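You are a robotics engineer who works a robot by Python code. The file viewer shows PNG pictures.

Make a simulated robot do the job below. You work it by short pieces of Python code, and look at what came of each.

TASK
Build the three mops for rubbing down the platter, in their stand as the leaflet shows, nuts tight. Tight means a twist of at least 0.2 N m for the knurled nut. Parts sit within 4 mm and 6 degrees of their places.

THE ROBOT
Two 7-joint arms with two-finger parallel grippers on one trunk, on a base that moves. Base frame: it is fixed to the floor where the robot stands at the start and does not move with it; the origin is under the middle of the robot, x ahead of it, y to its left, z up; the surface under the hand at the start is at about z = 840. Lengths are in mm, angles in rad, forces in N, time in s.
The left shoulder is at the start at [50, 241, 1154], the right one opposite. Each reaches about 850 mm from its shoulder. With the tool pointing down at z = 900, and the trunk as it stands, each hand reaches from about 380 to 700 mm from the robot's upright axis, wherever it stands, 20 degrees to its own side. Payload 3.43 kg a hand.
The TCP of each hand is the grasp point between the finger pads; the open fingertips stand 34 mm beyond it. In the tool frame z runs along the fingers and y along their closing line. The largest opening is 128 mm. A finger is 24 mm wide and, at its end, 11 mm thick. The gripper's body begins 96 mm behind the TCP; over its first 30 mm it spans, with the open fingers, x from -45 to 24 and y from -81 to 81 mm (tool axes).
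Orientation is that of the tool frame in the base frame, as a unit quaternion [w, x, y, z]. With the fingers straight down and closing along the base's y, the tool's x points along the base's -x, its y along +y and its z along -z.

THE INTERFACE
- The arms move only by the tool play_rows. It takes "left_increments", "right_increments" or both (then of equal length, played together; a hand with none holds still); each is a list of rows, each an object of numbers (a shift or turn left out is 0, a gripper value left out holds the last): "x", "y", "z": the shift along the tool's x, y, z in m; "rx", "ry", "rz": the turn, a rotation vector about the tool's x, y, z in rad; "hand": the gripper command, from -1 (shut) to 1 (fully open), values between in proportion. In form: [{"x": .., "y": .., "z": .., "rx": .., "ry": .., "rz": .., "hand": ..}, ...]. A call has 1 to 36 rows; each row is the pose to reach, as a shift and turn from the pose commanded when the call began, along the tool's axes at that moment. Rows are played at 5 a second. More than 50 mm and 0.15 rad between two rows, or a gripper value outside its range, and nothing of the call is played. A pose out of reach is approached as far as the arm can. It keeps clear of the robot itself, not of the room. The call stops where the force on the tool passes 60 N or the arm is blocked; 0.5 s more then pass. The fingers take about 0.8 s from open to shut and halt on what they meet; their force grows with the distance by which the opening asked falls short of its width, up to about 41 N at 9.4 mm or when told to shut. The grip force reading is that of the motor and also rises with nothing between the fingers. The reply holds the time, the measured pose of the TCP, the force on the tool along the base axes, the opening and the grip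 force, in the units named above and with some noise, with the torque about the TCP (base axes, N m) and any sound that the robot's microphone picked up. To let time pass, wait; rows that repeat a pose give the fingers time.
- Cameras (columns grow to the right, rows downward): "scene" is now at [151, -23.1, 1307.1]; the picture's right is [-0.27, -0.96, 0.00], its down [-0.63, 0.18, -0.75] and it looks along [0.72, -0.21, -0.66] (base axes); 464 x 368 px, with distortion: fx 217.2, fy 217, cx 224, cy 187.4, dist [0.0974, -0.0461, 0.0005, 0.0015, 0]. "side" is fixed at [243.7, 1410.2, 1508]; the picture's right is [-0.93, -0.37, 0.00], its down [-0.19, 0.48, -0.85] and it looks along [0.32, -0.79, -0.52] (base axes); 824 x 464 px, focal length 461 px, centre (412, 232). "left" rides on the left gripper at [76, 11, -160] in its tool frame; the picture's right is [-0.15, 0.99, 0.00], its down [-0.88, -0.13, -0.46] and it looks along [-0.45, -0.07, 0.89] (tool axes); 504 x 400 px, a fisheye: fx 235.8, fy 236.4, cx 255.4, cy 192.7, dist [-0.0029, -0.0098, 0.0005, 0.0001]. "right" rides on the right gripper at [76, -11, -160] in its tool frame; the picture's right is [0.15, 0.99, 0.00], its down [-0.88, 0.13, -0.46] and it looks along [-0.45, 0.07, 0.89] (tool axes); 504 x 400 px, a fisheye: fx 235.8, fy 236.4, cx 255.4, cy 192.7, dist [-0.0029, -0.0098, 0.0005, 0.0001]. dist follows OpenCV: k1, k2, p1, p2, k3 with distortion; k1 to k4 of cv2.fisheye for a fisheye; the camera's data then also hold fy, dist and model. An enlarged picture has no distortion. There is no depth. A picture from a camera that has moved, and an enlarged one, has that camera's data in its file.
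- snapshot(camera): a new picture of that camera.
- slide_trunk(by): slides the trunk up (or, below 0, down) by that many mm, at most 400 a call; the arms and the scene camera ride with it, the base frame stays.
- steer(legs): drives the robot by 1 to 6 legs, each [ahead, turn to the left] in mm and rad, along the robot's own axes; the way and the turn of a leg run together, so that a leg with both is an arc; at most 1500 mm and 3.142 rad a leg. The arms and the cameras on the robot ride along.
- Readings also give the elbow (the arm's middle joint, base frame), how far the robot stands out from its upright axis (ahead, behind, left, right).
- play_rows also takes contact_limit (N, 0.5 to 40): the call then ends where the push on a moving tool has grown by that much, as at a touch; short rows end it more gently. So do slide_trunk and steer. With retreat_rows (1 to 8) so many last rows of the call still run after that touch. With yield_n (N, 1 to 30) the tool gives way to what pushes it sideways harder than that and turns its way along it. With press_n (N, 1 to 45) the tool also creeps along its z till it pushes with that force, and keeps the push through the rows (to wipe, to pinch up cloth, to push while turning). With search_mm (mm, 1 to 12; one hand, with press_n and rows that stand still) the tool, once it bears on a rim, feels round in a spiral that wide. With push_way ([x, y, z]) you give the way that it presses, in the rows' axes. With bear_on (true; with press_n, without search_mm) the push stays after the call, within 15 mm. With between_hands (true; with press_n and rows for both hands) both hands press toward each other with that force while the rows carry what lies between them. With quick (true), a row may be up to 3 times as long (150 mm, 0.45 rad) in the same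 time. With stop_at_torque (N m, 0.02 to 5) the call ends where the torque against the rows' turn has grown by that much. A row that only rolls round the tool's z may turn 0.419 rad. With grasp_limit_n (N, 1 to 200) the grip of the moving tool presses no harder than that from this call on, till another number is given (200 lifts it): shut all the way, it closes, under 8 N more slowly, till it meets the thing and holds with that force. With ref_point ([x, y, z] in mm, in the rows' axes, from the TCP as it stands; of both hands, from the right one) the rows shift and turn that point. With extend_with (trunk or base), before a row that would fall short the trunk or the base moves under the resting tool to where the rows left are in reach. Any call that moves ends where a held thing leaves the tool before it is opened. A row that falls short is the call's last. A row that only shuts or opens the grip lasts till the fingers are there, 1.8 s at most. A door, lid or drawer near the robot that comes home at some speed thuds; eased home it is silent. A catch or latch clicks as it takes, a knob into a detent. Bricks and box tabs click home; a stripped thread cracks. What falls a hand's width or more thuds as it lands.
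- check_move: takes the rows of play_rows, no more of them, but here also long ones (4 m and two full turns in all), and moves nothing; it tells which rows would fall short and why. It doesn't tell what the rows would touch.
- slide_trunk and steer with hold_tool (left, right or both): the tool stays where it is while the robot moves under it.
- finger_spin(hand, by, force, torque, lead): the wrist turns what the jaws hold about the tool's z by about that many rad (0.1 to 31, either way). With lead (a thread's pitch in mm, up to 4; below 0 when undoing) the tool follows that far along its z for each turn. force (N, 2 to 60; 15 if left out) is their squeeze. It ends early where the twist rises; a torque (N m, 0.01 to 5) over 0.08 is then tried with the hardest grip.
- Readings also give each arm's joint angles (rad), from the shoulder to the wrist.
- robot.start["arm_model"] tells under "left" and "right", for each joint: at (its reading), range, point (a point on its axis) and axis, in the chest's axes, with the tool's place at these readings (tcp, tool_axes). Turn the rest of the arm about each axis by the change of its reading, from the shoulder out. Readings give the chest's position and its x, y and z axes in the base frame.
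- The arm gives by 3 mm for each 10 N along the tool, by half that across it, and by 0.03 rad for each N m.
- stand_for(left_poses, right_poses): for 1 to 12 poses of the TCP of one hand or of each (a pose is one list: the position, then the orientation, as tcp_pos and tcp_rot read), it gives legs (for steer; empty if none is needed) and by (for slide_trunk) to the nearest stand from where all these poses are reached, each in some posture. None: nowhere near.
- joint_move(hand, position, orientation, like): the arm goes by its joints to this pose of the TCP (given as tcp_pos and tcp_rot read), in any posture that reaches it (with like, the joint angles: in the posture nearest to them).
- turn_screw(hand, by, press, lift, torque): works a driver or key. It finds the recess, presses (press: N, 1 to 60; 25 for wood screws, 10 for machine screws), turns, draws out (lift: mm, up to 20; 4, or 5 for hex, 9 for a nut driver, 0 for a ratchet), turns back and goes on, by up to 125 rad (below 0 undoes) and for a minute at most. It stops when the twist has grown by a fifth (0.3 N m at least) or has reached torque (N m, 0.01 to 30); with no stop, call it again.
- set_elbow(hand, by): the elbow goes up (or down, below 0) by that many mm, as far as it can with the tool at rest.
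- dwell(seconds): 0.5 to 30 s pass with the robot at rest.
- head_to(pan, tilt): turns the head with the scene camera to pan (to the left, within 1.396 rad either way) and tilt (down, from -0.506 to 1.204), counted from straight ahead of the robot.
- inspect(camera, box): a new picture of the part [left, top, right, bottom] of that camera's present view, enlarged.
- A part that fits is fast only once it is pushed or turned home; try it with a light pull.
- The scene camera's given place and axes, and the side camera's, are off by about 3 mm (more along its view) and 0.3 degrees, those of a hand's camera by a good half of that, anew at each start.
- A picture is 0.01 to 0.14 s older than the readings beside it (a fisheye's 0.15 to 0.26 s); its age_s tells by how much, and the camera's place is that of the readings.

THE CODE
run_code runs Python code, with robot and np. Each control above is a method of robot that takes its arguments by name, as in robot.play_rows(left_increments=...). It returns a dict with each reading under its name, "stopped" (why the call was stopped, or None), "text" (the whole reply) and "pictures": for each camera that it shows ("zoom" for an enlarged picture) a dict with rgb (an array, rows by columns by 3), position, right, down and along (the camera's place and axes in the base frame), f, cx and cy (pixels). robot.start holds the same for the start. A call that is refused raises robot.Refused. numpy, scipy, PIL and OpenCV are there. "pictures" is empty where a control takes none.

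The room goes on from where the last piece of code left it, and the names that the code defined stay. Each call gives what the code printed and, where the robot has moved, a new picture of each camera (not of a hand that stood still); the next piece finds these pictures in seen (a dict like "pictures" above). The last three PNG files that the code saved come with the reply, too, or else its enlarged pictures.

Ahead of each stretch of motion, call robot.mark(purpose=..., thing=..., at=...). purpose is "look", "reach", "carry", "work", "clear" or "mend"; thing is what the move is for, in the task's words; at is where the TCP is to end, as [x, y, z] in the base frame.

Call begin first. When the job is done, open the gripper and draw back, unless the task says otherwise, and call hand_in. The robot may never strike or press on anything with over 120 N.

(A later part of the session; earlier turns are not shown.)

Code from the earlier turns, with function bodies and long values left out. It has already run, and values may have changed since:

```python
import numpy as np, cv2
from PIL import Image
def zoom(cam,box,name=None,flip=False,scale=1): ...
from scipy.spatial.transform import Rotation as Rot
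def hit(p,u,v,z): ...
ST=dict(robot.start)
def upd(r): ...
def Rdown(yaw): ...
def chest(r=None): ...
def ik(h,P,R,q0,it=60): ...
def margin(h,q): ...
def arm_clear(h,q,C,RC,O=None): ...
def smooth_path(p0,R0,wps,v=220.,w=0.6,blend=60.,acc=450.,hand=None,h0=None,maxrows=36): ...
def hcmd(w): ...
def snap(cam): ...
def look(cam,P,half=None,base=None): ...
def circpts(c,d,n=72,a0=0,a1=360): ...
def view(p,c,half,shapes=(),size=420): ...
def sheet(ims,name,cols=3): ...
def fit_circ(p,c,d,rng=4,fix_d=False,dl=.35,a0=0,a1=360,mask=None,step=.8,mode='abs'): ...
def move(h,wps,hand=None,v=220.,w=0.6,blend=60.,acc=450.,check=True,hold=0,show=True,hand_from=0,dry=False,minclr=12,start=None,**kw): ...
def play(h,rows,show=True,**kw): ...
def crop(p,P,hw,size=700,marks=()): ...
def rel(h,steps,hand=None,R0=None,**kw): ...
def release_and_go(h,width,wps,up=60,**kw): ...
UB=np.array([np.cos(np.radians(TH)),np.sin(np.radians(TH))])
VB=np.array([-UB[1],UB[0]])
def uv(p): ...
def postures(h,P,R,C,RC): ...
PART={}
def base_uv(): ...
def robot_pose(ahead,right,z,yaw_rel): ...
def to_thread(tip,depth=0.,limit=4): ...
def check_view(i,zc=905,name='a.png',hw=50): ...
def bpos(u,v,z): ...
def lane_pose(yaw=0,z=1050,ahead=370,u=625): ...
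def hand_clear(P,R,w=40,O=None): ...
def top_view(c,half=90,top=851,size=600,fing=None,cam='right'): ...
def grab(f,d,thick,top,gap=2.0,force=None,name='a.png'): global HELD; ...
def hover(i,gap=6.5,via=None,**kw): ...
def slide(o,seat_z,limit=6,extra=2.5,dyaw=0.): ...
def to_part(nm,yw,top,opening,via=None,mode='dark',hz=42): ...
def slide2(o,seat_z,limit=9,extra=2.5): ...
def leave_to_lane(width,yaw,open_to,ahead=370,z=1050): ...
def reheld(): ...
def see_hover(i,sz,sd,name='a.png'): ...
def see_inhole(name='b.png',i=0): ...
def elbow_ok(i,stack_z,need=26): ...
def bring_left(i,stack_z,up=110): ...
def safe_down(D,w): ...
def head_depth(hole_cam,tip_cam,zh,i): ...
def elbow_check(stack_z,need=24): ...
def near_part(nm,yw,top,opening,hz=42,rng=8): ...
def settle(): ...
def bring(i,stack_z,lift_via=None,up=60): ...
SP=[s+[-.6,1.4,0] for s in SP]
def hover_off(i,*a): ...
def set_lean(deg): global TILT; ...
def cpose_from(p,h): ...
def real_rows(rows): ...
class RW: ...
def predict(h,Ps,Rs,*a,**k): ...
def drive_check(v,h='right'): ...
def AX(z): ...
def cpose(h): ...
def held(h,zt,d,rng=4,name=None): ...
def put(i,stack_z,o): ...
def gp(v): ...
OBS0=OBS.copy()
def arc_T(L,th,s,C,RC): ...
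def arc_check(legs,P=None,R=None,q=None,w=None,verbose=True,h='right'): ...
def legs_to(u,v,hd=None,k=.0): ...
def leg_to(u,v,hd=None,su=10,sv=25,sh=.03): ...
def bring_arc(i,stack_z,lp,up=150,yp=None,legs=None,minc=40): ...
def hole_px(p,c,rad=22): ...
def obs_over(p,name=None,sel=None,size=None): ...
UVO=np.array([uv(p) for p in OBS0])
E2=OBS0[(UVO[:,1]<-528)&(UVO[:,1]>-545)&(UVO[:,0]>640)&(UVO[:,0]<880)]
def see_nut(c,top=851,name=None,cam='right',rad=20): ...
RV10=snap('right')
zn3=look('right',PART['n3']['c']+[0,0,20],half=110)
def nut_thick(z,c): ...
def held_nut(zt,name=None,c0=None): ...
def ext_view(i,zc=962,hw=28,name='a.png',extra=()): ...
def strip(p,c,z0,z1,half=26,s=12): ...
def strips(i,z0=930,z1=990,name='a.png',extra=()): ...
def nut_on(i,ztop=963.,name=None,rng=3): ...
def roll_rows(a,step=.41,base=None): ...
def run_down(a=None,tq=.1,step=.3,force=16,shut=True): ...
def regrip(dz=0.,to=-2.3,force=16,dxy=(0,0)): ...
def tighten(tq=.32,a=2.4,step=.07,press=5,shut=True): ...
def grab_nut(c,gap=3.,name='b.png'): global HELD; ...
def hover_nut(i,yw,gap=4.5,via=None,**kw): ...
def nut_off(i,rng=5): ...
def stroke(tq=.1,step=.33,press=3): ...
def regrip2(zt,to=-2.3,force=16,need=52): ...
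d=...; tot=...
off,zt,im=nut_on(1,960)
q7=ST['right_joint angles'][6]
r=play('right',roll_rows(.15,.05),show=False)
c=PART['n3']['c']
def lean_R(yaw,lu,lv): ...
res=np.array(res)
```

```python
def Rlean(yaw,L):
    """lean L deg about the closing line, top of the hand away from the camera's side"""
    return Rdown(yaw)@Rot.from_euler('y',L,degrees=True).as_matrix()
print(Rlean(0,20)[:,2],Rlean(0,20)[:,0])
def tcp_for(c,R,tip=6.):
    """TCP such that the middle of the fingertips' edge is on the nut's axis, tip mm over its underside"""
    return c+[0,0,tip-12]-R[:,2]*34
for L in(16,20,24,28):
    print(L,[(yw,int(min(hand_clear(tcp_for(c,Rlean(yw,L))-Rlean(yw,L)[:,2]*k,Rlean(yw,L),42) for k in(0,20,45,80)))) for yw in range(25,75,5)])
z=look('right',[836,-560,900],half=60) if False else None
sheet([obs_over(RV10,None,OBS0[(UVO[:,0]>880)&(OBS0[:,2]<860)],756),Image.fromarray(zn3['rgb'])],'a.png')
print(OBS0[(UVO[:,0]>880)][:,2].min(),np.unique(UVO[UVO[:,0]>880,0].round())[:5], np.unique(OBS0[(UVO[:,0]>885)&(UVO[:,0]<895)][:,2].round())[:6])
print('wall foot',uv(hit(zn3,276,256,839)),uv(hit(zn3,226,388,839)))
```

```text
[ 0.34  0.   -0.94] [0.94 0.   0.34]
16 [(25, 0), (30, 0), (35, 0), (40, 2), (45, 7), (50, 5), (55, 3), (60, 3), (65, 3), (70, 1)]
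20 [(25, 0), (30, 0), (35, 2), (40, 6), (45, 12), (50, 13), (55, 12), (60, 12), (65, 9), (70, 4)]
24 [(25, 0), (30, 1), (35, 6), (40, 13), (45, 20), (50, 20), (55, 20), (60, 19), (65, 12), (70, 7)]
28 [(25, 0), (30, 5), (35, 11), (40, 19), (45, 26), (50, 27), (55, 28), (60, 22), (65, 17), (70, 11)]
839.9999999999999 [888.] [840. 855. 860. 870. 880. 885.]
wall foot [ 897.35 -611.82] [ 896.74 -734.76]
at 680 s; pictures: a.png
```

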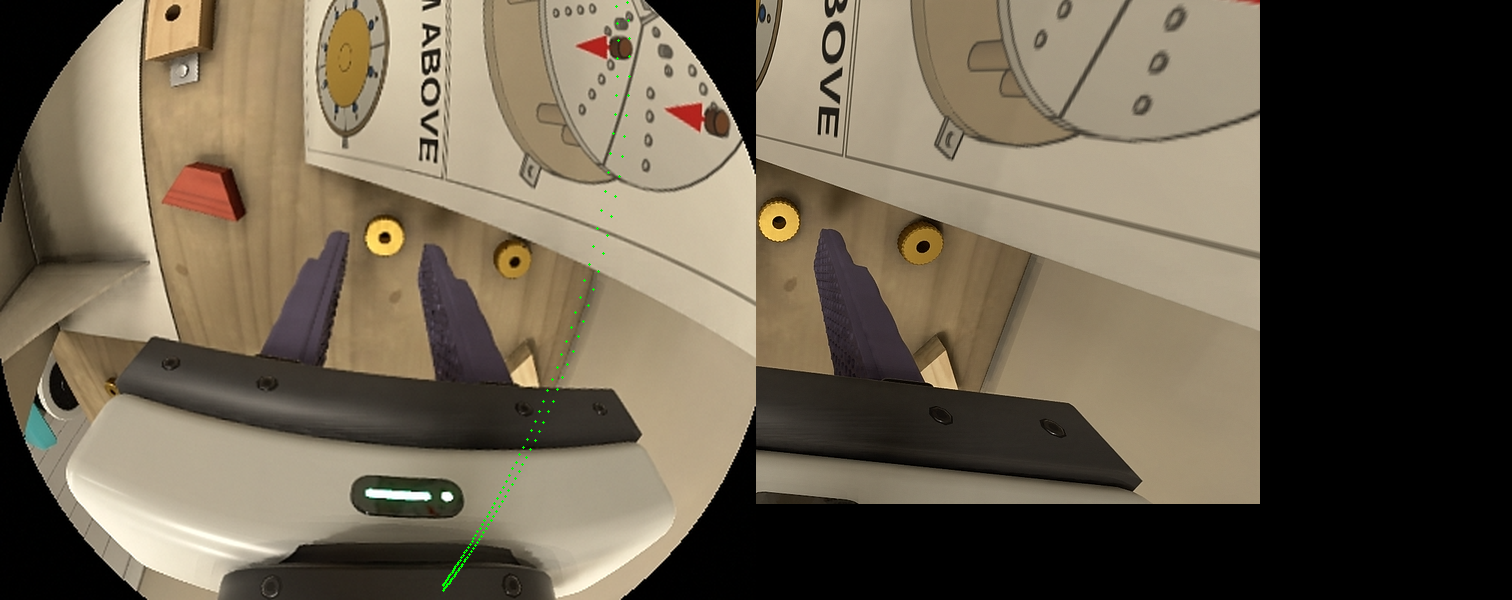

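```python
RG=Rlean(56,24)
def tcp_lean(c,R,h=5.5,x=-4.): return c+[0,0,h-12]-R@np.array([x-.9,1.7,34])
G=tcp_lean(c,RG);print(G,uv(G),hand_clear(G,RG,42))
P0,R0=cpose('right');lp=robot_pose(320,665,1060,60)
Ps,Rs,_=smooth_path(P0,R0,[(P0+[0,0,40],R0),lp],220,.6,[18,50],450)
hc,ac,mg,q=predict('right',Ps,Rs,42)
for legs in([[-360,0.025]],[[-400,0.025]],[[-440,.025]],[[-400,.08]]):
    m,C,RC,P,R=arc_check(legs,*lp,q,42)
    wps=[(G-RG[:,2]*150+bpos(-15,10,0),Rlean(58,14)),(G-RG[:,2]*90,RG),(G,RG)]
    Ps,Rs,_=smooth_path(P,R,wps,220,.6,40,450)
    predict('right',Ps,Rs,42,q0=q,C=C,RC=RC)
```

```text
[ 830.16 -577.84  877.55] [ 806.63 -610.27] 16.40798439388981
pred: rows 9 hand clr 97 arm clr 62 margin 0.20 [ 1.8   1.63 -1.55  1.31 -1.65  1.81  0.19] [ 521. -432. 1226.]
arc: hand clr 59 at [ 611. -528.] arm clr 62 end base [ -54. -848.] hd 92.2 hand [ 611. -528.] yaw 62
pred: rows 11 hand clr 16 arm clr 60 margin -0.13 [ 2.29  1.72 -2.7   0.67 -1.09  0.86 -0.51] [ 526. -796. 1187.]
arc: hand clr 59 at [ 610. -568.] arm clr 62 end base [ -55. -888.] hd 92.2 hand [ 610. -568.] yaw 62
pred: rows 10 hand clr 16 arm clr 59 margin -0.08 [ 1.62  1.45 -2.65  0.54 -0.31  0.77 -0.69] [ 524. -770. 1211.]
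arc: hand clr 59 at [ 610. -586.] arm clr 62 end base [ -55. -928.] hd 92.2 hand [ 610. -608.] yaw 62
pred: rows 10 hand clr 16 arm clr 36 margin 0.21 [ 1.16  1.29 -2.2   0.26 -0.31  0.89 -0.67] [ 510. -771. 1175.]
arc: hand clr 56 at [ 603. -532.] arm clr 62 end base [ -44. -888.] hd 95.4 hand [ 603. -532.] yaw 65
pred: rows 11 hand clr 16 arm clr 70 margin -0.06 [ 2.26  1.75 -2.63  0.69 -1.17  0.86 -0.44] [ 534. -811. 1184.]
at 680 s; pictures: none, as the robot has not moved
```

```python
def best2(P,R,C,RC):
    for q in sorted(postures('right',P,R,C,RC),key=lambda q:q[0]):
        if q[4]<0 and q[5]>0 and q[0]>.7: cl,e=arm_clear('right',q,C,RC);print('       ',q,'m %.2f clr %.0f'%(margin('right',q)[:6].min(),cl),e.round())
for legs in([[-330,0.03]],[[-330,.1]],[[-180,.17],[-180,-.17]],[[-180,.17],[-200,-.25]]):
    print(legs)
    for lp in(robot_pose(320,665,1060,60),robot_pose(260,675,1060,45)):
        Ps,Rs,_=smooth_path(P0,R0,[(P0+[0,0,40],R0),(bpos(580,-100,1055),Rdown(40)),lp],220,.6,[18,50],450)
        hc,ac,mg,q=predict('right',Ps,Rs,42,verbose=False)
        m,C,RC,P,R=arc_check(legs,*lp,q,42)
    Ps,Rs,_=smooth_path(P,R,wps,220,.6,40,450)
    predict('right',Ps,Rs,42,q0=q,C=C,RC=RC);best2(G,RG,C,RC)
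```

```text
[[-330, 0.03]]
arc: hand clr 59 at [ 610. -495.] arm clr 62 end base [ -53. -818.] hd 92.5 hand [ 610. -495.] yaw 63
arc: hand clr 70 at [ 621. -555.] arm clr 50 end base [ -53. -818.] hd 92.5 hand [ 621. -555.] yaw 48
pred: rows 10 hand clr 16 arm clr 49 margin 0.17 [ 2.3   1.89 -2.38  0.74 -1.44  0.97 -0.49] [ 519. -798. 1160.]
        [ 0.83  1.67 -1.79  0.74 -0.39  0.71 -0.76] m 0.71 clr 69 [ 529. -757. 1231.]
        [ 1.17  1.69 -2.03  0.74 -0.53  0.73 -0.71] m 0.53 clr 67 [ 529. -765. 1225.]
        [ 1.52  1.71 -2.24  0.74 -0.72  0.76 -0.64] m 0.33 clr 65 [ 528. -775. 1215.]
        [ 1.85  1.77 -2.37  0.74 -0.97  0.82 -0.57] m 0.20 clr 61 [ 526. -786. 1199.]
        [ 2.15  1.84 -2.4   0.74 -1.27  0.91 -0.51] m 0.17 clr 54 [ 522. -795. 1176.]
        [ 2.42  1.92 -2.34  0.74 -1.59  1.03 -0.49] m 0.22 clr 43 [ 516. -797. 1146.]
        [ 2.67  2.01 -2.24  0.74 -1.91  1.16 -0.51] m 0.30 clr 29 [ 507. -789. 1116.]
        [ 2.91  2.08 -2.1   0.74 -2.23  1.28 -0.58] m 0.06 clr 12 [ 497. -769. 1090.]
[[-330, 0.1]]
arc: hand clr 50 at [ 598. -449.] arm clr 62 end base [ -42. -818.] hd 96.5 hand [ 598. -449.] yaw 67
arc: hand clr 63 at [ 612. -508.] arm clr 50 end base [ -42. -818.] hd 96.5 hand [ 612. -508.] yaw 52
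pred: rows 11 hand clr 16 arm clr 44 margin 0.16 [ 2.26  2.05 -2.1   0.83 -1.68  1.07 -0.47] [ 516. -801. 1136.]
        [ 0.94  1.78 -2.    0.83 -0.27  0.66 -0.83] m 0.57 clr 78 [ 535. -749. 1246.]
        [ 1.25  1.82 -2.12  0.83 -0.55  0.69 -0.71] m 0.45 clr 75 [ 534. -766. 1234.]
        [ 1.55  1.87 -2.19  0.83 -0.85  0.75 -0.59] m 0.38 clr 71 [ 532. -783. 1216.]
        [ 1.83  1.94 -2.19  0.83 -1.17  0.85 -0.51] m 0.37 clr 63 [ 528. -797. 1190.]
        [ 2.1   2.01 -2.15  0.83 -1.49  0.98 -0.47] m 0.42 clr 52 [ 521. -803. 1158.]
        [ 2.37  2.08 -2.06  0.83 -1.8   1.12 -0.48] m 0.49 clr 38 [ 512. -798. 1122.]
        [ 2.62  2.14 -1.95  0.84 -2.11  1.26 -0.54] m 0.35 clr 21 [ 502. -779. 1090.]
        [ 2.87  2.19 -1.81  0.84 -2.42  1.38 -0.64] m 0.10 clr -1 [ 492. -750. 1067.]
[[-180, 0.17], [-180, -0.17]]
arc: hand clr 35 at [ 583. -285.] arm clr 62 end base [ -28. -847.] hd 90.8 hand [ 645. -544.] yaw 61
arc: hand clr 46 at [ 591. -313.] arm clr 50 end base [ -28. -847.] hd 90.8 hand [ 653. -604.] yaw 46
pred: rows 9 hand clr 16 arm clr 83 margin 0.18 [ 2.12  1.81 -2.39  0.92 -1.37  0.86 -0.31] [ 550. -835. 1181.]
        [ 0.92  1.69 -1.68  0.92 -0.78  0.66 -0.47] m 0.87 clr 83 [ 556. -805. 1235.]
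        [ 1.26  1.7  -1.93  0.92 -0.9   0.69 -0.42] m 0.64 clr 83 [ 556. -813. 1226.]
        [ 1.61  1.73 -2.16  0.92 -1.06  0.74 -0.37] m 0.41 clr 83 [ 555. -821. 1214.]
        [ 1.95  1.78 -2.34  0.92 -1.25  0.81 -0.33] m 0.23 clr 83 [ 553. -831. 1194.]
        [ 2.28  1.86 -2.41  0.92 -1.51  0.93 -0.3 ] m 0.15 clr 83 [ 547. -838. 1165.]
        [ 2.57  1.97 -2.39  0.92 -1.8   1.08 -0.31] m 0.18 clr 73 [ 537. -836. 1127.]
        [ 2.83  2.08 -2.3   0.92 -2.09  1.23 -0.37] m 0.14 clr 58 [ 524. -821. 1090.]
[[-180, 0.17], [-200, -0.25]]
arc: hand clr 36 at [ 580. -274.] arm clr 62 end base [ -35. -867.] hd 86.2 hand [ 660. -619.] yaw 56
arc: hand clr 46 at [ 591. -313.] arm clr 50 end base [ -35. -867.] hd 86.2 hand [ 663. -679.] yaw 41
pred: rows 10 hand clr 16 arm clr 83 margin 0.17 [ 1.65  1.5  -2.31  0.8  -0.9   0.72 -0.4 ] [ 553. -818. 1215.]
        [ 0.85  1.52 -1.39  0.8  -1.04  0.77 -0.36] m 0.77 clr 83 [ 553. -825. 1205.]
        [ 1.15  1.52 -1.73  0.8  -1.    0.75 -0.37] m 0.77 clr 83 [ 553. -822. 1208.]
        [ 1.44  1.51 -2.06  0.8  -0.95  0.74 -0.39] m 0.50 clr 83 [ 553. -820. 1212.]
        [ 1.73  1.5  -2.4   0.8  -0.87  0.72 -0.41] m 0.16 clr 83 [ 553. -816. 1217.]
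at 680 s; pictures: none, as the robot has not moved
```

```python
robot.mark(purpose='clear',thing='second knurled nut',at=[446,-15,1030])
release_and_go('right',42,[(bpos(580,-100,1055),Rdown(42)),robot_pose(310,670,1060,54)],up=40,show=False)
cc=np.array([448.7,-18,925.]);a=look('side',cc);b=look('scene',cc+[0,50,0],half=110);sheet([crop(a,cc,55,600),crop(b,cc+[0,50,0],100,600)],'b.png')
robot.mark(purpose='reach',thing='third knurled nut',at=[830,-578,878])
legs=[[-345,.04]]
m,*_=arc_check(legs)
if m<40: raise RuntimeError('arc clearance')
r=upd(robot.steer(legs=legs));print(r['stopped'],base_uv(),cpose('right')[0],r['right_joint angles'],r['right_elbow'])
g,g2,im=see_nut(PART['n3']['c']);c=g['c'];print(uv(c))
G=tcp_lean(c,RG);wps=[(G-RG[:,2]*150+bpos(-15,10,0),Rlean(56,14)),(G-RG[:,2]*90,RG),(G-RG[:,2]*40,RG)]
move('right',wps+[(G,RG)],blend=40,dry=True)
RV12=snap('right');sheet([obs_over(RV12,None,E2,756),top_view(c,half=110,size=600)],'a.png')
```

```text
pred: rows 10 hand clr 94 arm clr 60 margin 0.19 [ 1.82  1.66 -1.55  1.32 -1.66  1.82  0.28] [ 521. -439. 1224.]
  cpose [ 634.59 -170.7  1061.69] yaw 54.50 tilt [0.17 0.09]
arc: hand clr 63 at [ 613. -514.] arm clr 62 end base [ -52. -833.] hd 93.1 hand [ 613. -514.] yaw 57
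None (array([ -51.95, -833.5 ]), np.float64(1.0032662410976587)) [ 630.94 -486.52 1062.06] [1.737, 1.658, -1.48, 1.321, -1.656, 1.817, 0.284] [528.2, -762.2, 1227.8]
nut hole [ 836.21 -572.13  851.  ] d 8.74 rim [ 835.55 -571.44  851.  ] d 26.47 tool [ 40.3  217.93 211.88]
[ 812.89 -604.8 ]
pred: rows 11 hand clr 17 arm clr 57 margin 0.15 [ 2.21  1.84 -2.42  0.74 -1.32  0.92 -0.48] [ 523. -801. 1172.]
every row is in reach
at 686 s; pictures: scene, right, left, side, b.png, a.png
```

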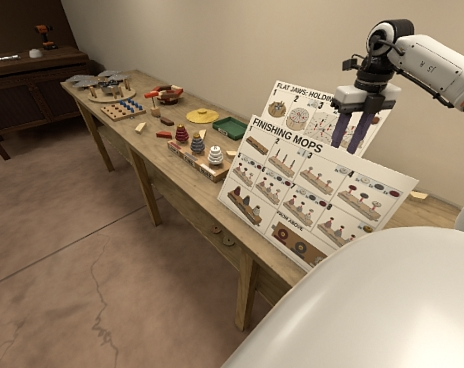

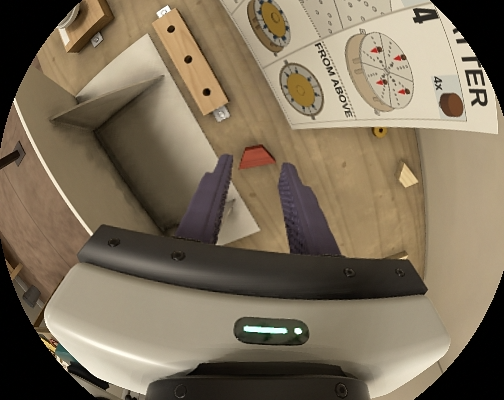

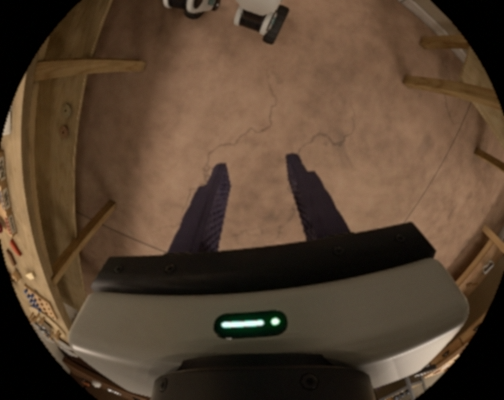

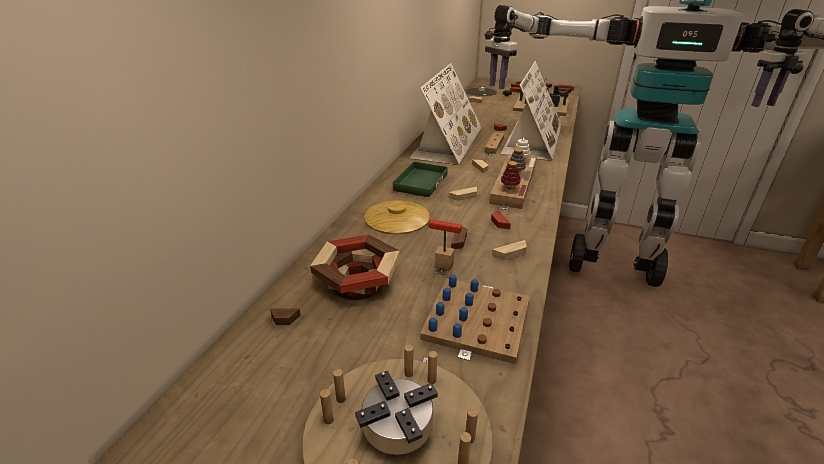

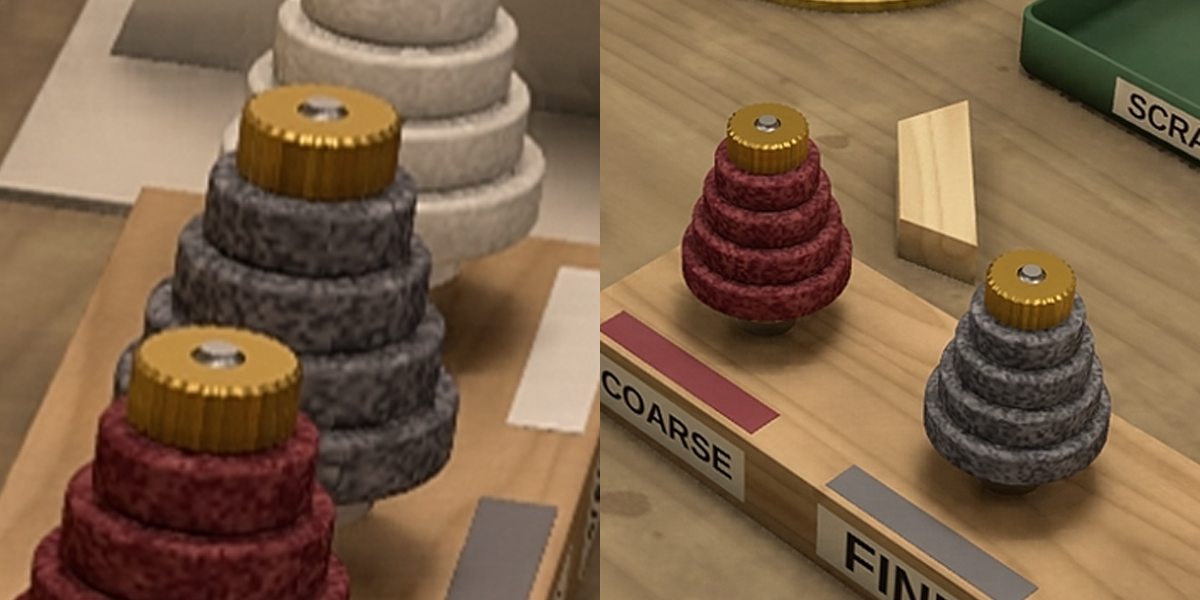

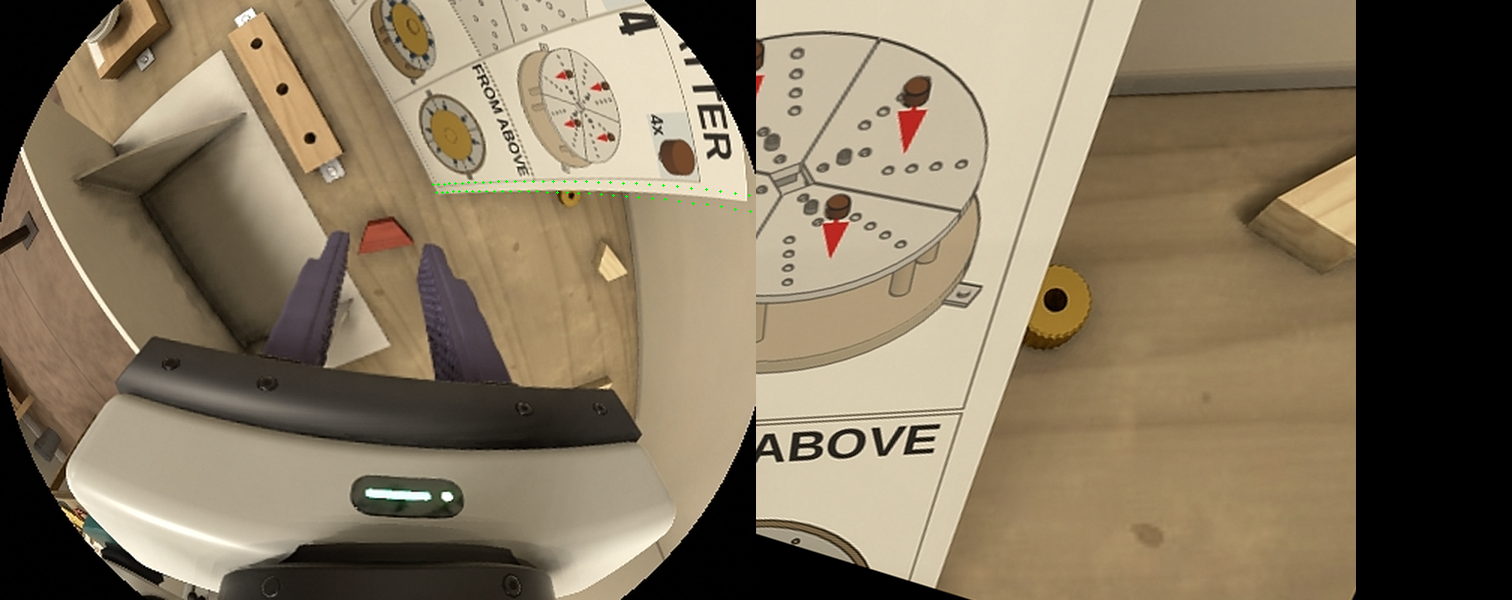

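```python
move('right',wps,blend=40,v=170);settle()
g,g2,im=see_nut(c);c=g['c']
P,R=cpose('right');Gn=tcp_lean(c,R);d=R.T@(Gn-P);print('step',d,'lean',np.degrees(np.arccos(-R[2,2])),'y tilt',np.degrees(R[2,1]))
print(predict('right',[P+(Gn-P)*s for s in np.linspace(0,1,5)],[R]*5,42))
z=look('side',bpos(780,-600,1000),half=200)
sheet([im,obs_over(snap('right'),None,E2,567),Image.fromarray(z['rgb']).resize((560,315))],'a.png')
```

```text
pred: rows 12 hand clr 29 arm clr 80 margin 0.20 [ 2.01  1.94 -2.06  0.91 -1.49  1.02 -0.38] [ 519. -835. 1178.]
t 688.3 stopped: None
  right [ 821.9 -592.   916.8] yaw 56.2 z-axis [13.2  19.11] w 42.0 gf 0.0 F [-1.0, 0.5, 0.3] T [0.01, 0.01, 0.0] 
     q [2.012, 1.93, -2.061, 0.904, -1.494, 1.025, -0.387] elb [518.7, -836.6, 1179.6]
  base [-17.7, -836.2, 1.625] chest [-18.9, -835.1, 1226.9] out [393.0, 280.0, 574.0, 895.0]
  cpose [ 821.4  -591.75  915.06] yaw 56.20 tilt [13.11 19.23] err [0.93 0.67 0.96]
Traceback (most recent call last):
  File "code164", line 2, in <module>
    g,g2,im=see_nut(c);c=g['c']
            ~~~~~~~^^^
  File "code132", line 3, in see_nut
    px=hole_px(z,np.r_[c[:2],top],rad);c1=hit(z,*px,top)
  File "code128", line 6, in hole_px
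    fill=ni.binary_fill_holes(yel);h=fill&~yel;l,n=ni.label(h);j=1+np.argmax(ni.sum(h,l,range(1,n+1)));cy,cx=ni.center_of_mass(l==j)
                                                                   ~~~~~~~~~^^^^^^^^^^^^^^^^^^^^^^^^^^
ValueError: attempt to get argmax of an empty sequence
at 689 s; pictures: scene, right, side, 1558_zoom.png
```

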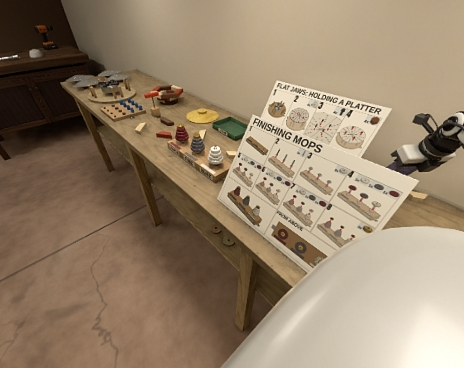

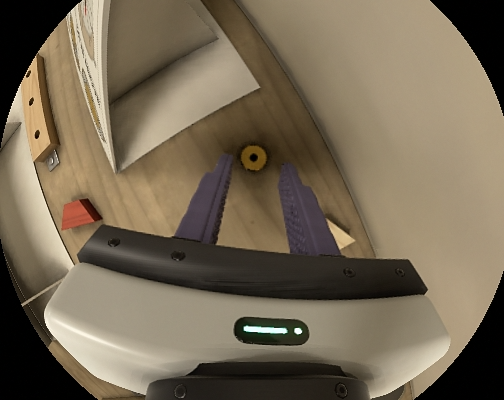

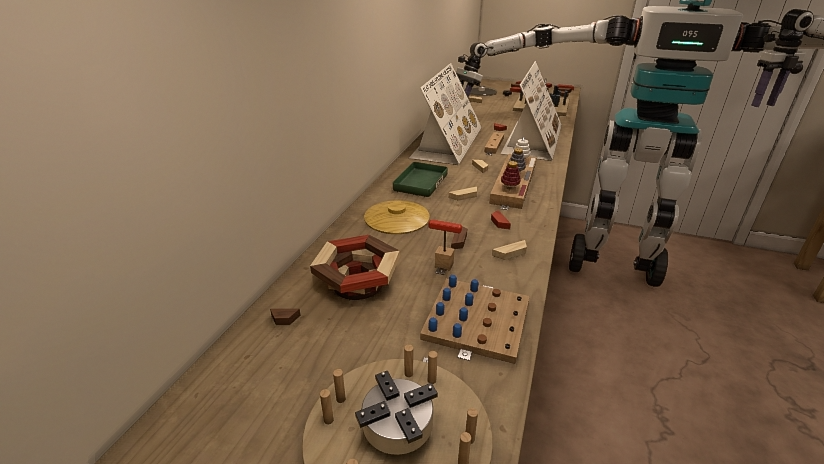

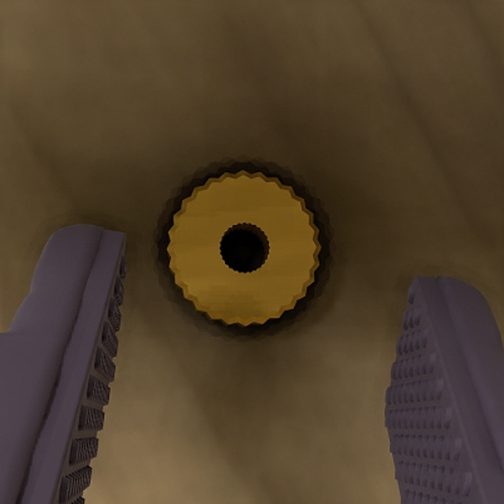

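```python
z=look('right',c,half=28);g=fit_circ(z,c,8.7,4,step=.5);g2=fit_circ(z,g['c'],25.1,.5,step=.4);print(g,g2);c=g['c']
P,R=cpose('right');Gn=tcp_lean(c,R);d=R.T@(Gn-P);print('step',d,'lean',np.degrees(np.arccos(-R[2,2])),'y tilt',np.degrees(R[2,1]),Gn)
print(predict('right',[P+(Gn-P)*s for s in np.linspace(0,1,5)],[R]*5,42))
sheet([view(z,c,20,[circpts(c,g['d'])[0],circpts(g2['c'],g2['d'])[0]],450),obs_over(snap('right'),None,E2,567)],'a.png')
```

```text
{'c': array([ 836.4 , -569.08,  851.  ]), 'd': np.float64(8.687301273286), 's': np.float64(0.7546110153198242)} {'c': array([ 836.27, -569.15,  851.  ]), 'd': np.float64(26.88988465557467), 's': np.float64(0.52775639295578)}
step [ 1.14 -2.41 41.77] lean 23.967426139260656 y tilt 0.21883520863219363 [ 829.68 -575.81  877.55]
pred: rows 5 hand clr 14 arm clr 55 margin 0.12 [ 2.24  1.84 -2.44  0.73 -1.32  0.92 -0.48] [ 524. -799. 1173.]
(np.float64(13.808580685292581), np.float64(54.885952665703485), np.float64(0.12120623050245838), array([ 2.24,  1.84, -2.44,  0.73, -1.32,  0.92, -0.48]))
at 689 s; pictures: a.png
```

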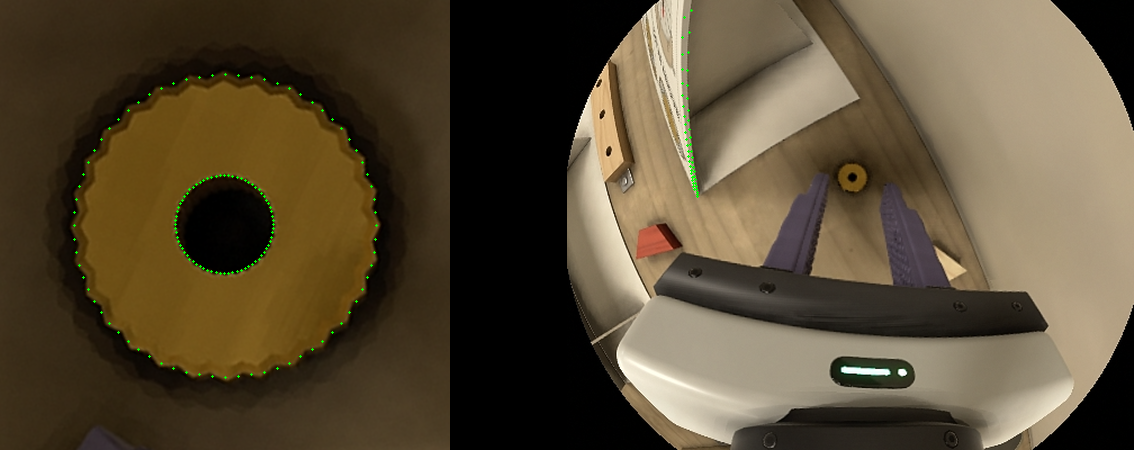

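```python
rows=[dict(x=float(d[0]*min(1,s*1.7))/1000,y=float(d[1]*min(1,s*1.7))/1000,z=float(d[2]*s)/1000) for s in np.linspace(0,1,6)[1:]]
rows+=[dict(rows[-1]),dict(rows[-1],hand=-1)]
r=play('right',rows,contact_limit=4,grasp_limit_n=200)
P,R=cpose('right');print(P,np.degrees(np.arccos(-R[2,2])),np.degrees(R[2,1]))
z=zoom('right',[225,140,285,200]);g=fit_circ(z,c,8.7,3,step=.4);print(g)
P,R=cpose_from(z,'right');HELD=dict(c=R.T@(g['c']-P),ax=R.T@np.array([0,0,-1.]),thick=12,d=26,th=0.);print(HELD)
sheet([view(z,g['c'],20,[circpts(g['c'],g['d'])[0]],504),Image.fromarray(z['rgb'])],'a.png');ZH0=z
```

```text
t 691.8 stopped: None
  right [ 829.6 -576.4  877.9] yaw 56.2 z-axis [13.2  19.11] w 25.6 gf 40.8 F [0.1, -0.2, 0.1] T [0.01, -0.01, 0.02] 
     q [2.215, 1.834, -2.436, 0.731, -1.307, 0.911, -0.482] elb [523.4, -799.4, 1173.3]
  base [-17.7, -836.2, 1.625] chest [-18.9, -835.1, 1226.9] out [393.0, 280.0, 574.0, 904.0]
  TEXT: ["right joints allow a turn about the tool's z of: [3.491, -2.443]"]
[ 829.63 -576.71  875.54] 24.069726565637392 0.1275981119778867
{'c': array([ 836.38, -569.82,  851.  ]), 'd': np.float64(8.563892247756097), 's': np.float64(0.773522675037384)}
{'c': array([-1.35,  1.69, 26.28]), 'ax': array([-0.41, -0.  ,  0.91]), 'thick': 12, 'd': 26, 'th': 0.0}
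at 692 s; pictures: scene, right, side, a.png
```

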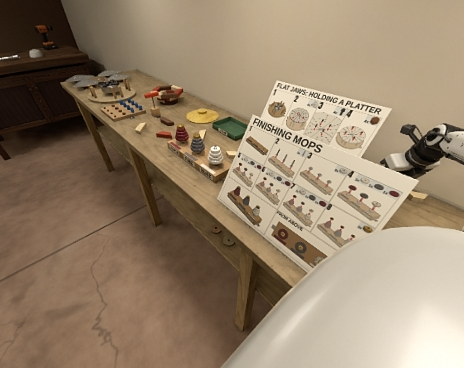

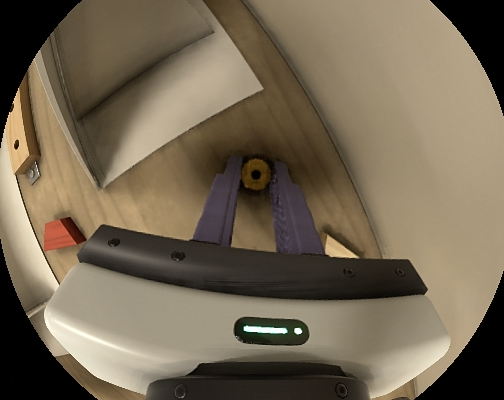

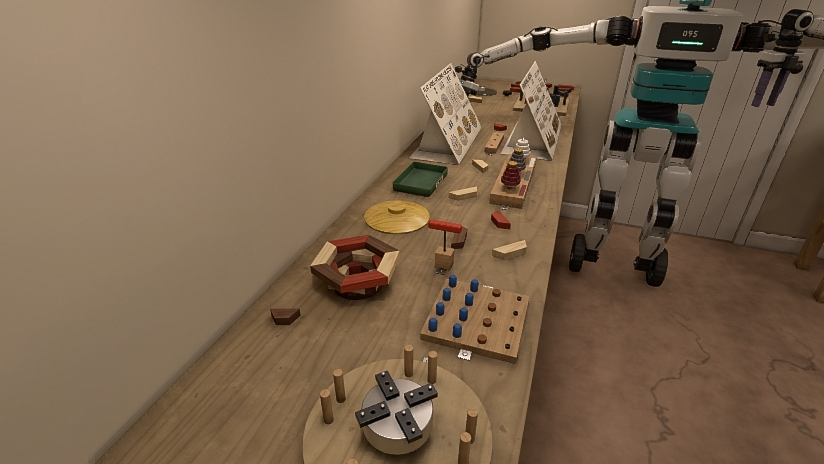

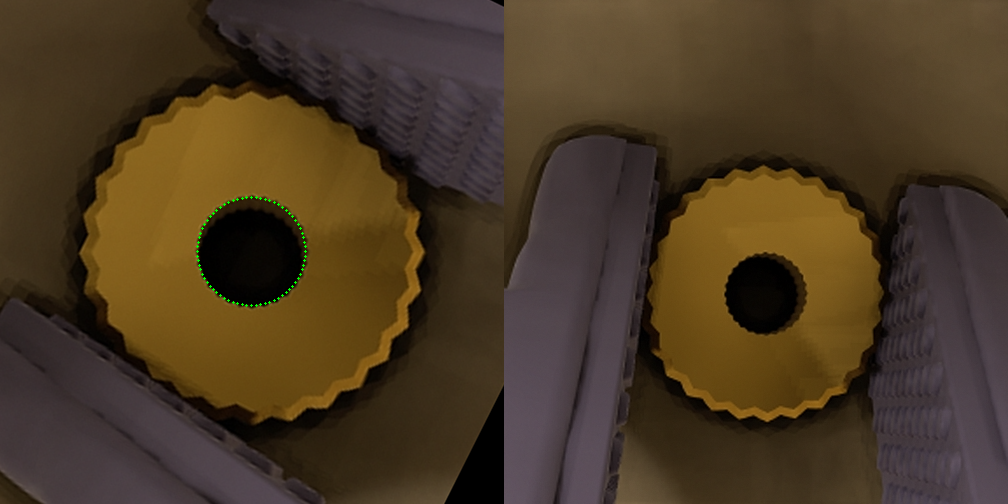

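```python
P0,R0=cpose('right');lp=robot_pose(340,665,1060,110)
wout=[(P0-R0[:,2]*90,R0),(P0-R0[:,2]*155+bpos(-20,10,0),Rlean(58,14)),lp]
move('right',wout,blend=40,dry=True,w=.72)
Ps,Rs,_=smooth_path(P0,R0,wout,220,.72,40,450);hc,ac,mg,q=predict('right',Ps,Rs,26)
print('spin clearance',[int(hand_clear(np.r_[SP[2][:2],984],Rdown(y),42)) for y in range(-180,180,20)])
LN=24.07
for legs in([[230,-.02]],[[270,-.02]]):
    m,C,RC,P,R=arc_check(legs,*lp,q,26)
    q2=ik('right',RC.T@(P-C),RC.T@R,np.array([2.25,1.5,-2.15,1.3,-1.5,1.7,q[6]]))[0]
    for yw in(150,180,200):
        Rn=Rlean(yw,LN);Gh=SP[2]+[0,0,17]-Rn@HELD['c']
        Ps,Rs,_=smooth_path(P,R,[(SP[2]+[90,20,82],Rlean(yw-20,10)),(Gh+[0,0,22],Rn),(Gh-[0,0,15],Rn)],220,.6,[50,18],450)
        print(yw,end=' ');predict('right',Ps,Rs,42,q0=q2,C=C,RC=RC)
```

```text
pred: rows 13 hand clr 16 arm clr 62 margin 0.21 [ 1.64  1.57 -1.41  1.25 -1.65  1.79 -0.68] [ 527. -734. 1232.]
every row is in reach
pred: rows 13 hand clr 16 arm clr 62 margin 0.21 [ 1.64  1.57 -1.41  1.25 -1.65  1.79 -0.68] [ 527. -734. 1232.]
spin clearance [54, 57, 55, 71, 51, 41, 44, 62, 63, 54, 57, 55, 71, 88, 94, 90, 86, 63]
arc: hand clr 57 at [ 607. -482.] arm clr 67 end base [ -54. -604.] hd 92.1 hand [ 612. -265.] yaw 112
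150 pred: rows 11 hand clr 26 arm clr 58 margin 0.23 [ 2.04  1.45 -2.17  1.41 -1.11  1.26 -1.16] [ 513. -482. 1241.]
180 pred: rows 14 hand clr 50 arm clr 68 margin 0.22 [ 1.88  1.25 -2.11  1.1  -0.95  1.47 -1.78] [ 493. -423. 1252.]
200 pred: rows 17 hand clr 57 arm clr 69 margin 0.22 [ 1.8   1.1  -2.08  0.91 -0.94  1.62 -2.15] [ 472. -383. 1252.]
arc: hand clr 57 at [ 607. -455.] arm clr 67 end base [ -54. -564.] hd 92.1 hand [ 612. -225.] yaw 112
150 pred: rows 10 hand clr 26 arm clr 53 margin 0.23 [ 2.17  1.61 -2.22  1.55 -1.21  1.33 -1.12] [ 517. -485. 1219.]
180 pred: rows 14 hand clr 50 arm clr 67 margin 0.22 [ 2.01  1.39 -2.18  1.29 -1.03  1.48 -1.72] [ 507. -426. 1247.]
200 pred: rows 17 hand clr 64 arm clr 68 margin 0.22 [ 1.92  1.26 -2.16  1.14 -1.    1.59 -2.08] [ 493. -387. 1255.]
at 692 s; pictures: scene, side
```

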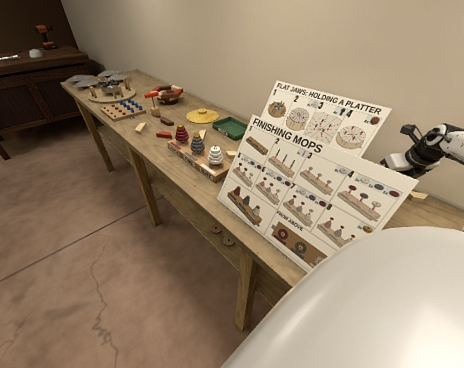

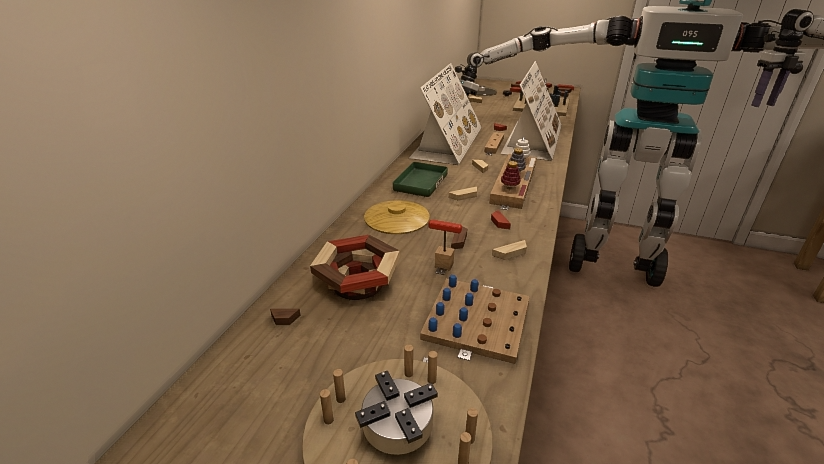

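```python
robot.mark(purpose='carry',thing='third knurled nut onto the BUFF spindle',at=[462,-128,990])
wout[-1]=robot_pose(350,665,1060,120)
move('right',wout,blend=40,w=.72,v=190,show=False)
legs=[[250,-.02]]
m,*_=arc_check(legs)
if m<40: raise RuntimeError('arc clearance')
r=upd(robot.steer(legs=legs));print(r['stopped'],base_uv(),r['right_joint angles'])
if ST['right_joint angles'][0]<1.9:
    r=upd(robot.set_elbow(hand='right',by=30));print('elbow up',r['right_elbow'],r['right_joint angles'])
Rn=Rlean(195,LN);Gh=SP[2]+[0,0,17.5]-Rn@HELD['c']
move('right',[(SP[2]+[95,20,82],Rlean(172,10)),(Gh+[0,0,22],Rn),(Gh,Rn)],blend=[50,18],v=180,acc=350,w=.72,minclr=25);settle()
z=zoom('right',[225,140,285,200]);P,R=cpose_from(z,'right');hole=P+R@HELD['c']
g=fit_circ(z,hole,8.6,1.2,step=.4);print('hole',g,hole,'axis',np.degrees((R@HELD['ax'])[:2]),'gap',hole[2]-12-SP[2][2])
CUR=2;ims,ns=strips(2);sheet([Image.fromarray(ZH0['rgb']),Image.fromarray(z['rgb']),Image.fromarray(zoom('right',[200,115,310,225])['rgb'])],'b.png')
```

```text
arc: hand clr 58 at [ 606. -448.] arm clr 67 end base [ -54. -584.] hd 92.1 hand [ 611. -237.] yaw 122
None (array([ -53.04, -583.26]), np.float64(-0.3558844805093071)) [1.618, 1.536, -1.372, 1.21, -1.658, 1.801, -0.864]
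elbow up [518.0, -488.5, 1233.8] [1.609, 1.539, -1.379, 1.213, -1.651, 1.785, -0.862]
pred: rows 13 hand clr 60 arm clr 54 margin 0.21 [ 1.42  1.25 -1.39  1.08 -1.24  1.75 -1.93] [ 493. -400. 1216.]
t 701.5 stopped: None
  right [ 463.1 -131.3 1007.6] yaw -164.8 z-axis [-22.48  -6.04] w 25.6 gf 40.7 F [-0.1, 0.3, -0.6] T [0.01, 0.01, 0.02] 
     q [1.384, 1.248, -1.321, 1.084, -1.264, 1.765, -1.93] elb [494.6, -399.8, 1211.9]
  base [-26.8, -583.8, 1.604] chest [-30.3, -583.8, 1229.5] out [517.0, 280.0, 574.0, 648.0]
  cpose [ 461.29 -132.24 1005.79] yaw -164.96 tilt [-22.64  -6.18] err [ 1.01 -2.07  1.25]
hole {'c': array([ 451.97, -133.27,  981.25]), 'd': np.float64(8.81465387429925), 's': np.float64(0.9667836427688599)} [ 452.02 -133.29  981.25] axis [-0.   -0.25] gap 6.752567631429429
n [array([ 0.59, -0.81,  0.  ]), array([-0.99, -0.13,  0.  ])]
at 702 s; pictures: scene, right, left, side, a.png, b.png
```

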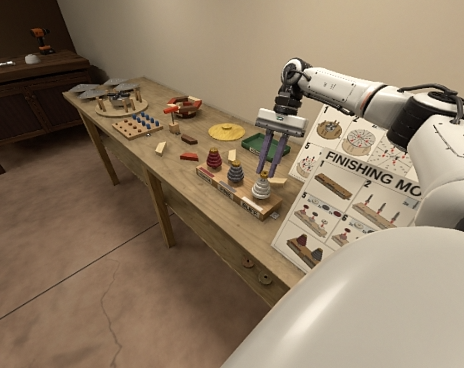

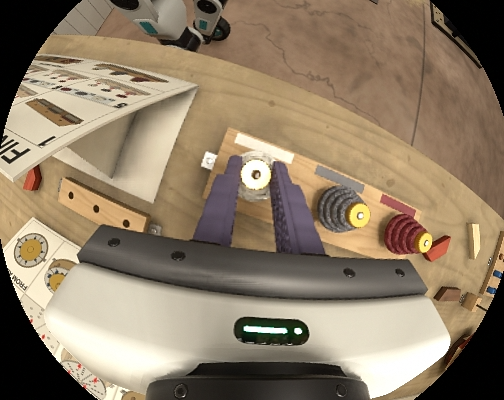

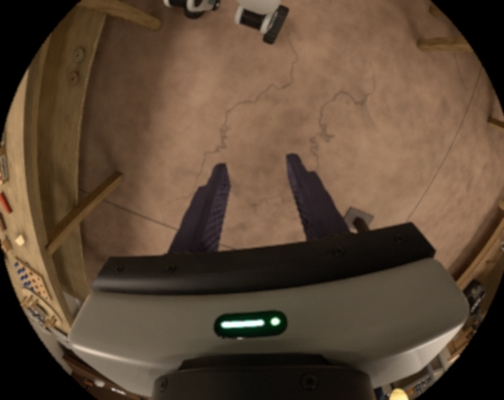

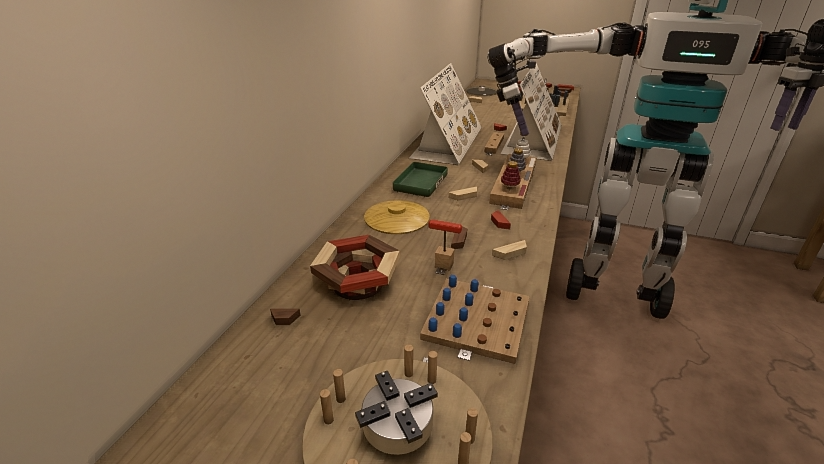

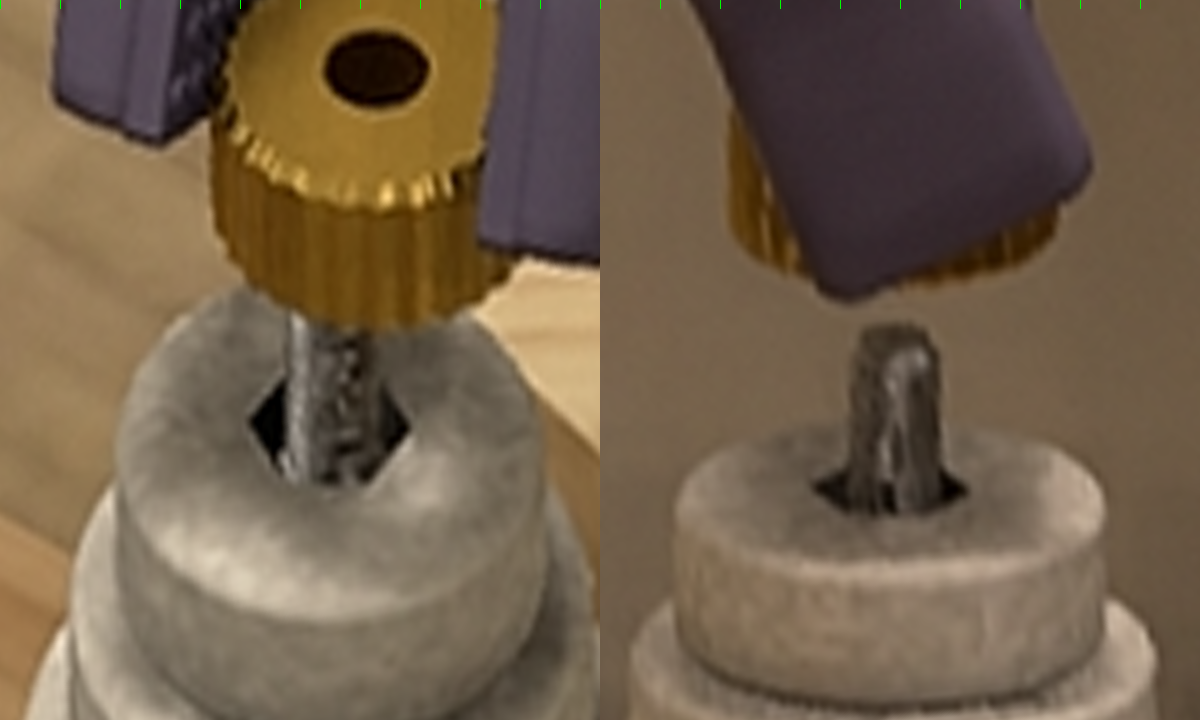

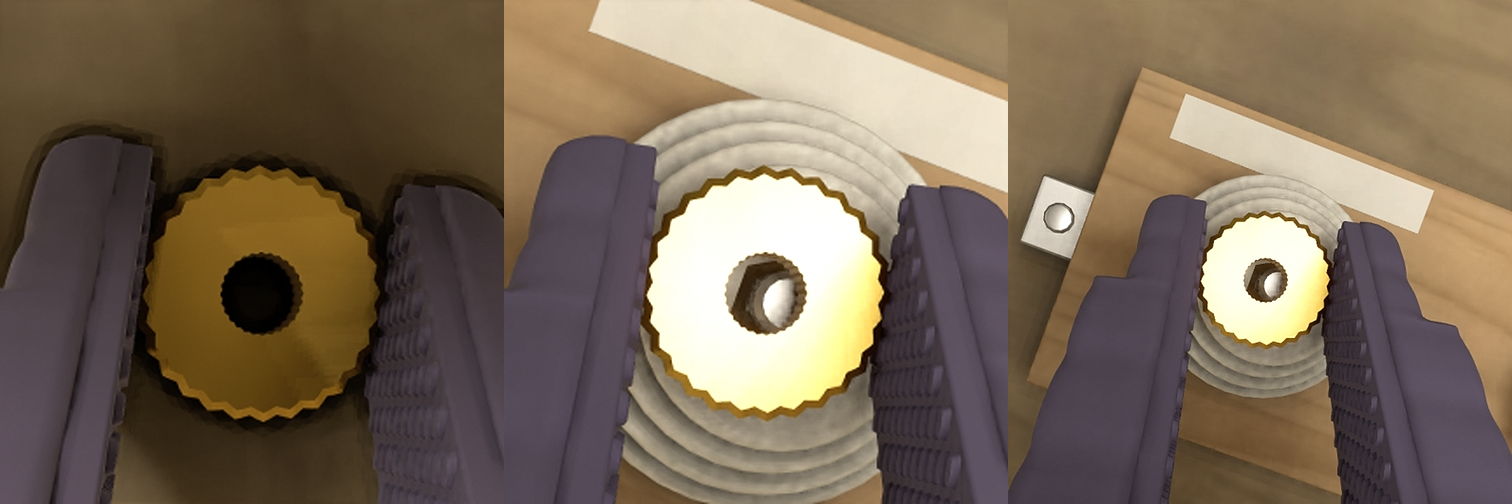

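```python
t=hit(z,279,303,962.5);oh=(t-g['c'])[:2];print(oh)
o=(np.array([-.61,3.88])+oh)/2 if np.linalg.norm(oh-[-.61,3.88])<1.3 else None
print(o)
r=rel('right',[(o[0],o[1],-k) for k in(1,2.2,4,7,10,13,15.5,17.5,19)],contact_limit=3)
P,R=cpose('right');print('nut bottom',(P+R@HELD['c'])[2]-12,arm_clear('right',np.array(ST['right_joint angles']),*chest()))
ims,ns=strips(2,z0=925,z1=985,extra=[Image.fromarray(zoom('right',[225,140,285,200])['rgb']).resize((400,400))]);Image.open('a.png').crop((0,0,1600,720)).save('a.png')
```

```text
[-0.51  3.3 ]
[-0.56  3.59]
t 704.3 stopped: stopped in row 9 (right hand): the force on the tool changed by as much as was asked; the commanded pose now lies on the row's line, as far along as the tool got
  right [ 459.9 -126.3  991.2] yaw -164.8 z-axis [-22.5   -5.93] w 25.6 gf 41.2 F [-1.2, -0.7, -0.3] T [-0.04, -0.03, -0.01] 
     q [1.356, 1.229, -1.326, 1.058, -1.265, 1.733, -1.948] elb [492.3, -395.1, 1206.3]
  base [-26.8, -583.8, 1.604] chest [-30.3, -583.9, 1229.5] out [522.0, 280.0, 574.0, 648.0]
  TEXT: ["right joints allow a turn about the tool's z of: [4.887, -1.047]", "stopped in row 9 (right hand): the force on the tool changed by as much as was asked; the commanded pose now lies on the row's line, as far along as the tool got"]
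  cpose [ 460.49 -126.98  990.11] yaw -164.92 meanF None
nut bottom 953.552882296695 (np.float64(46.45109987221045), array([ 490.44, -396.05, 1208.21]))
n [array([ 0.59, -0.81,  0.  ]), array([-0.99, -0.13,  0.  ])]
at 704 s; pictures: scene, right, side, a.png
```

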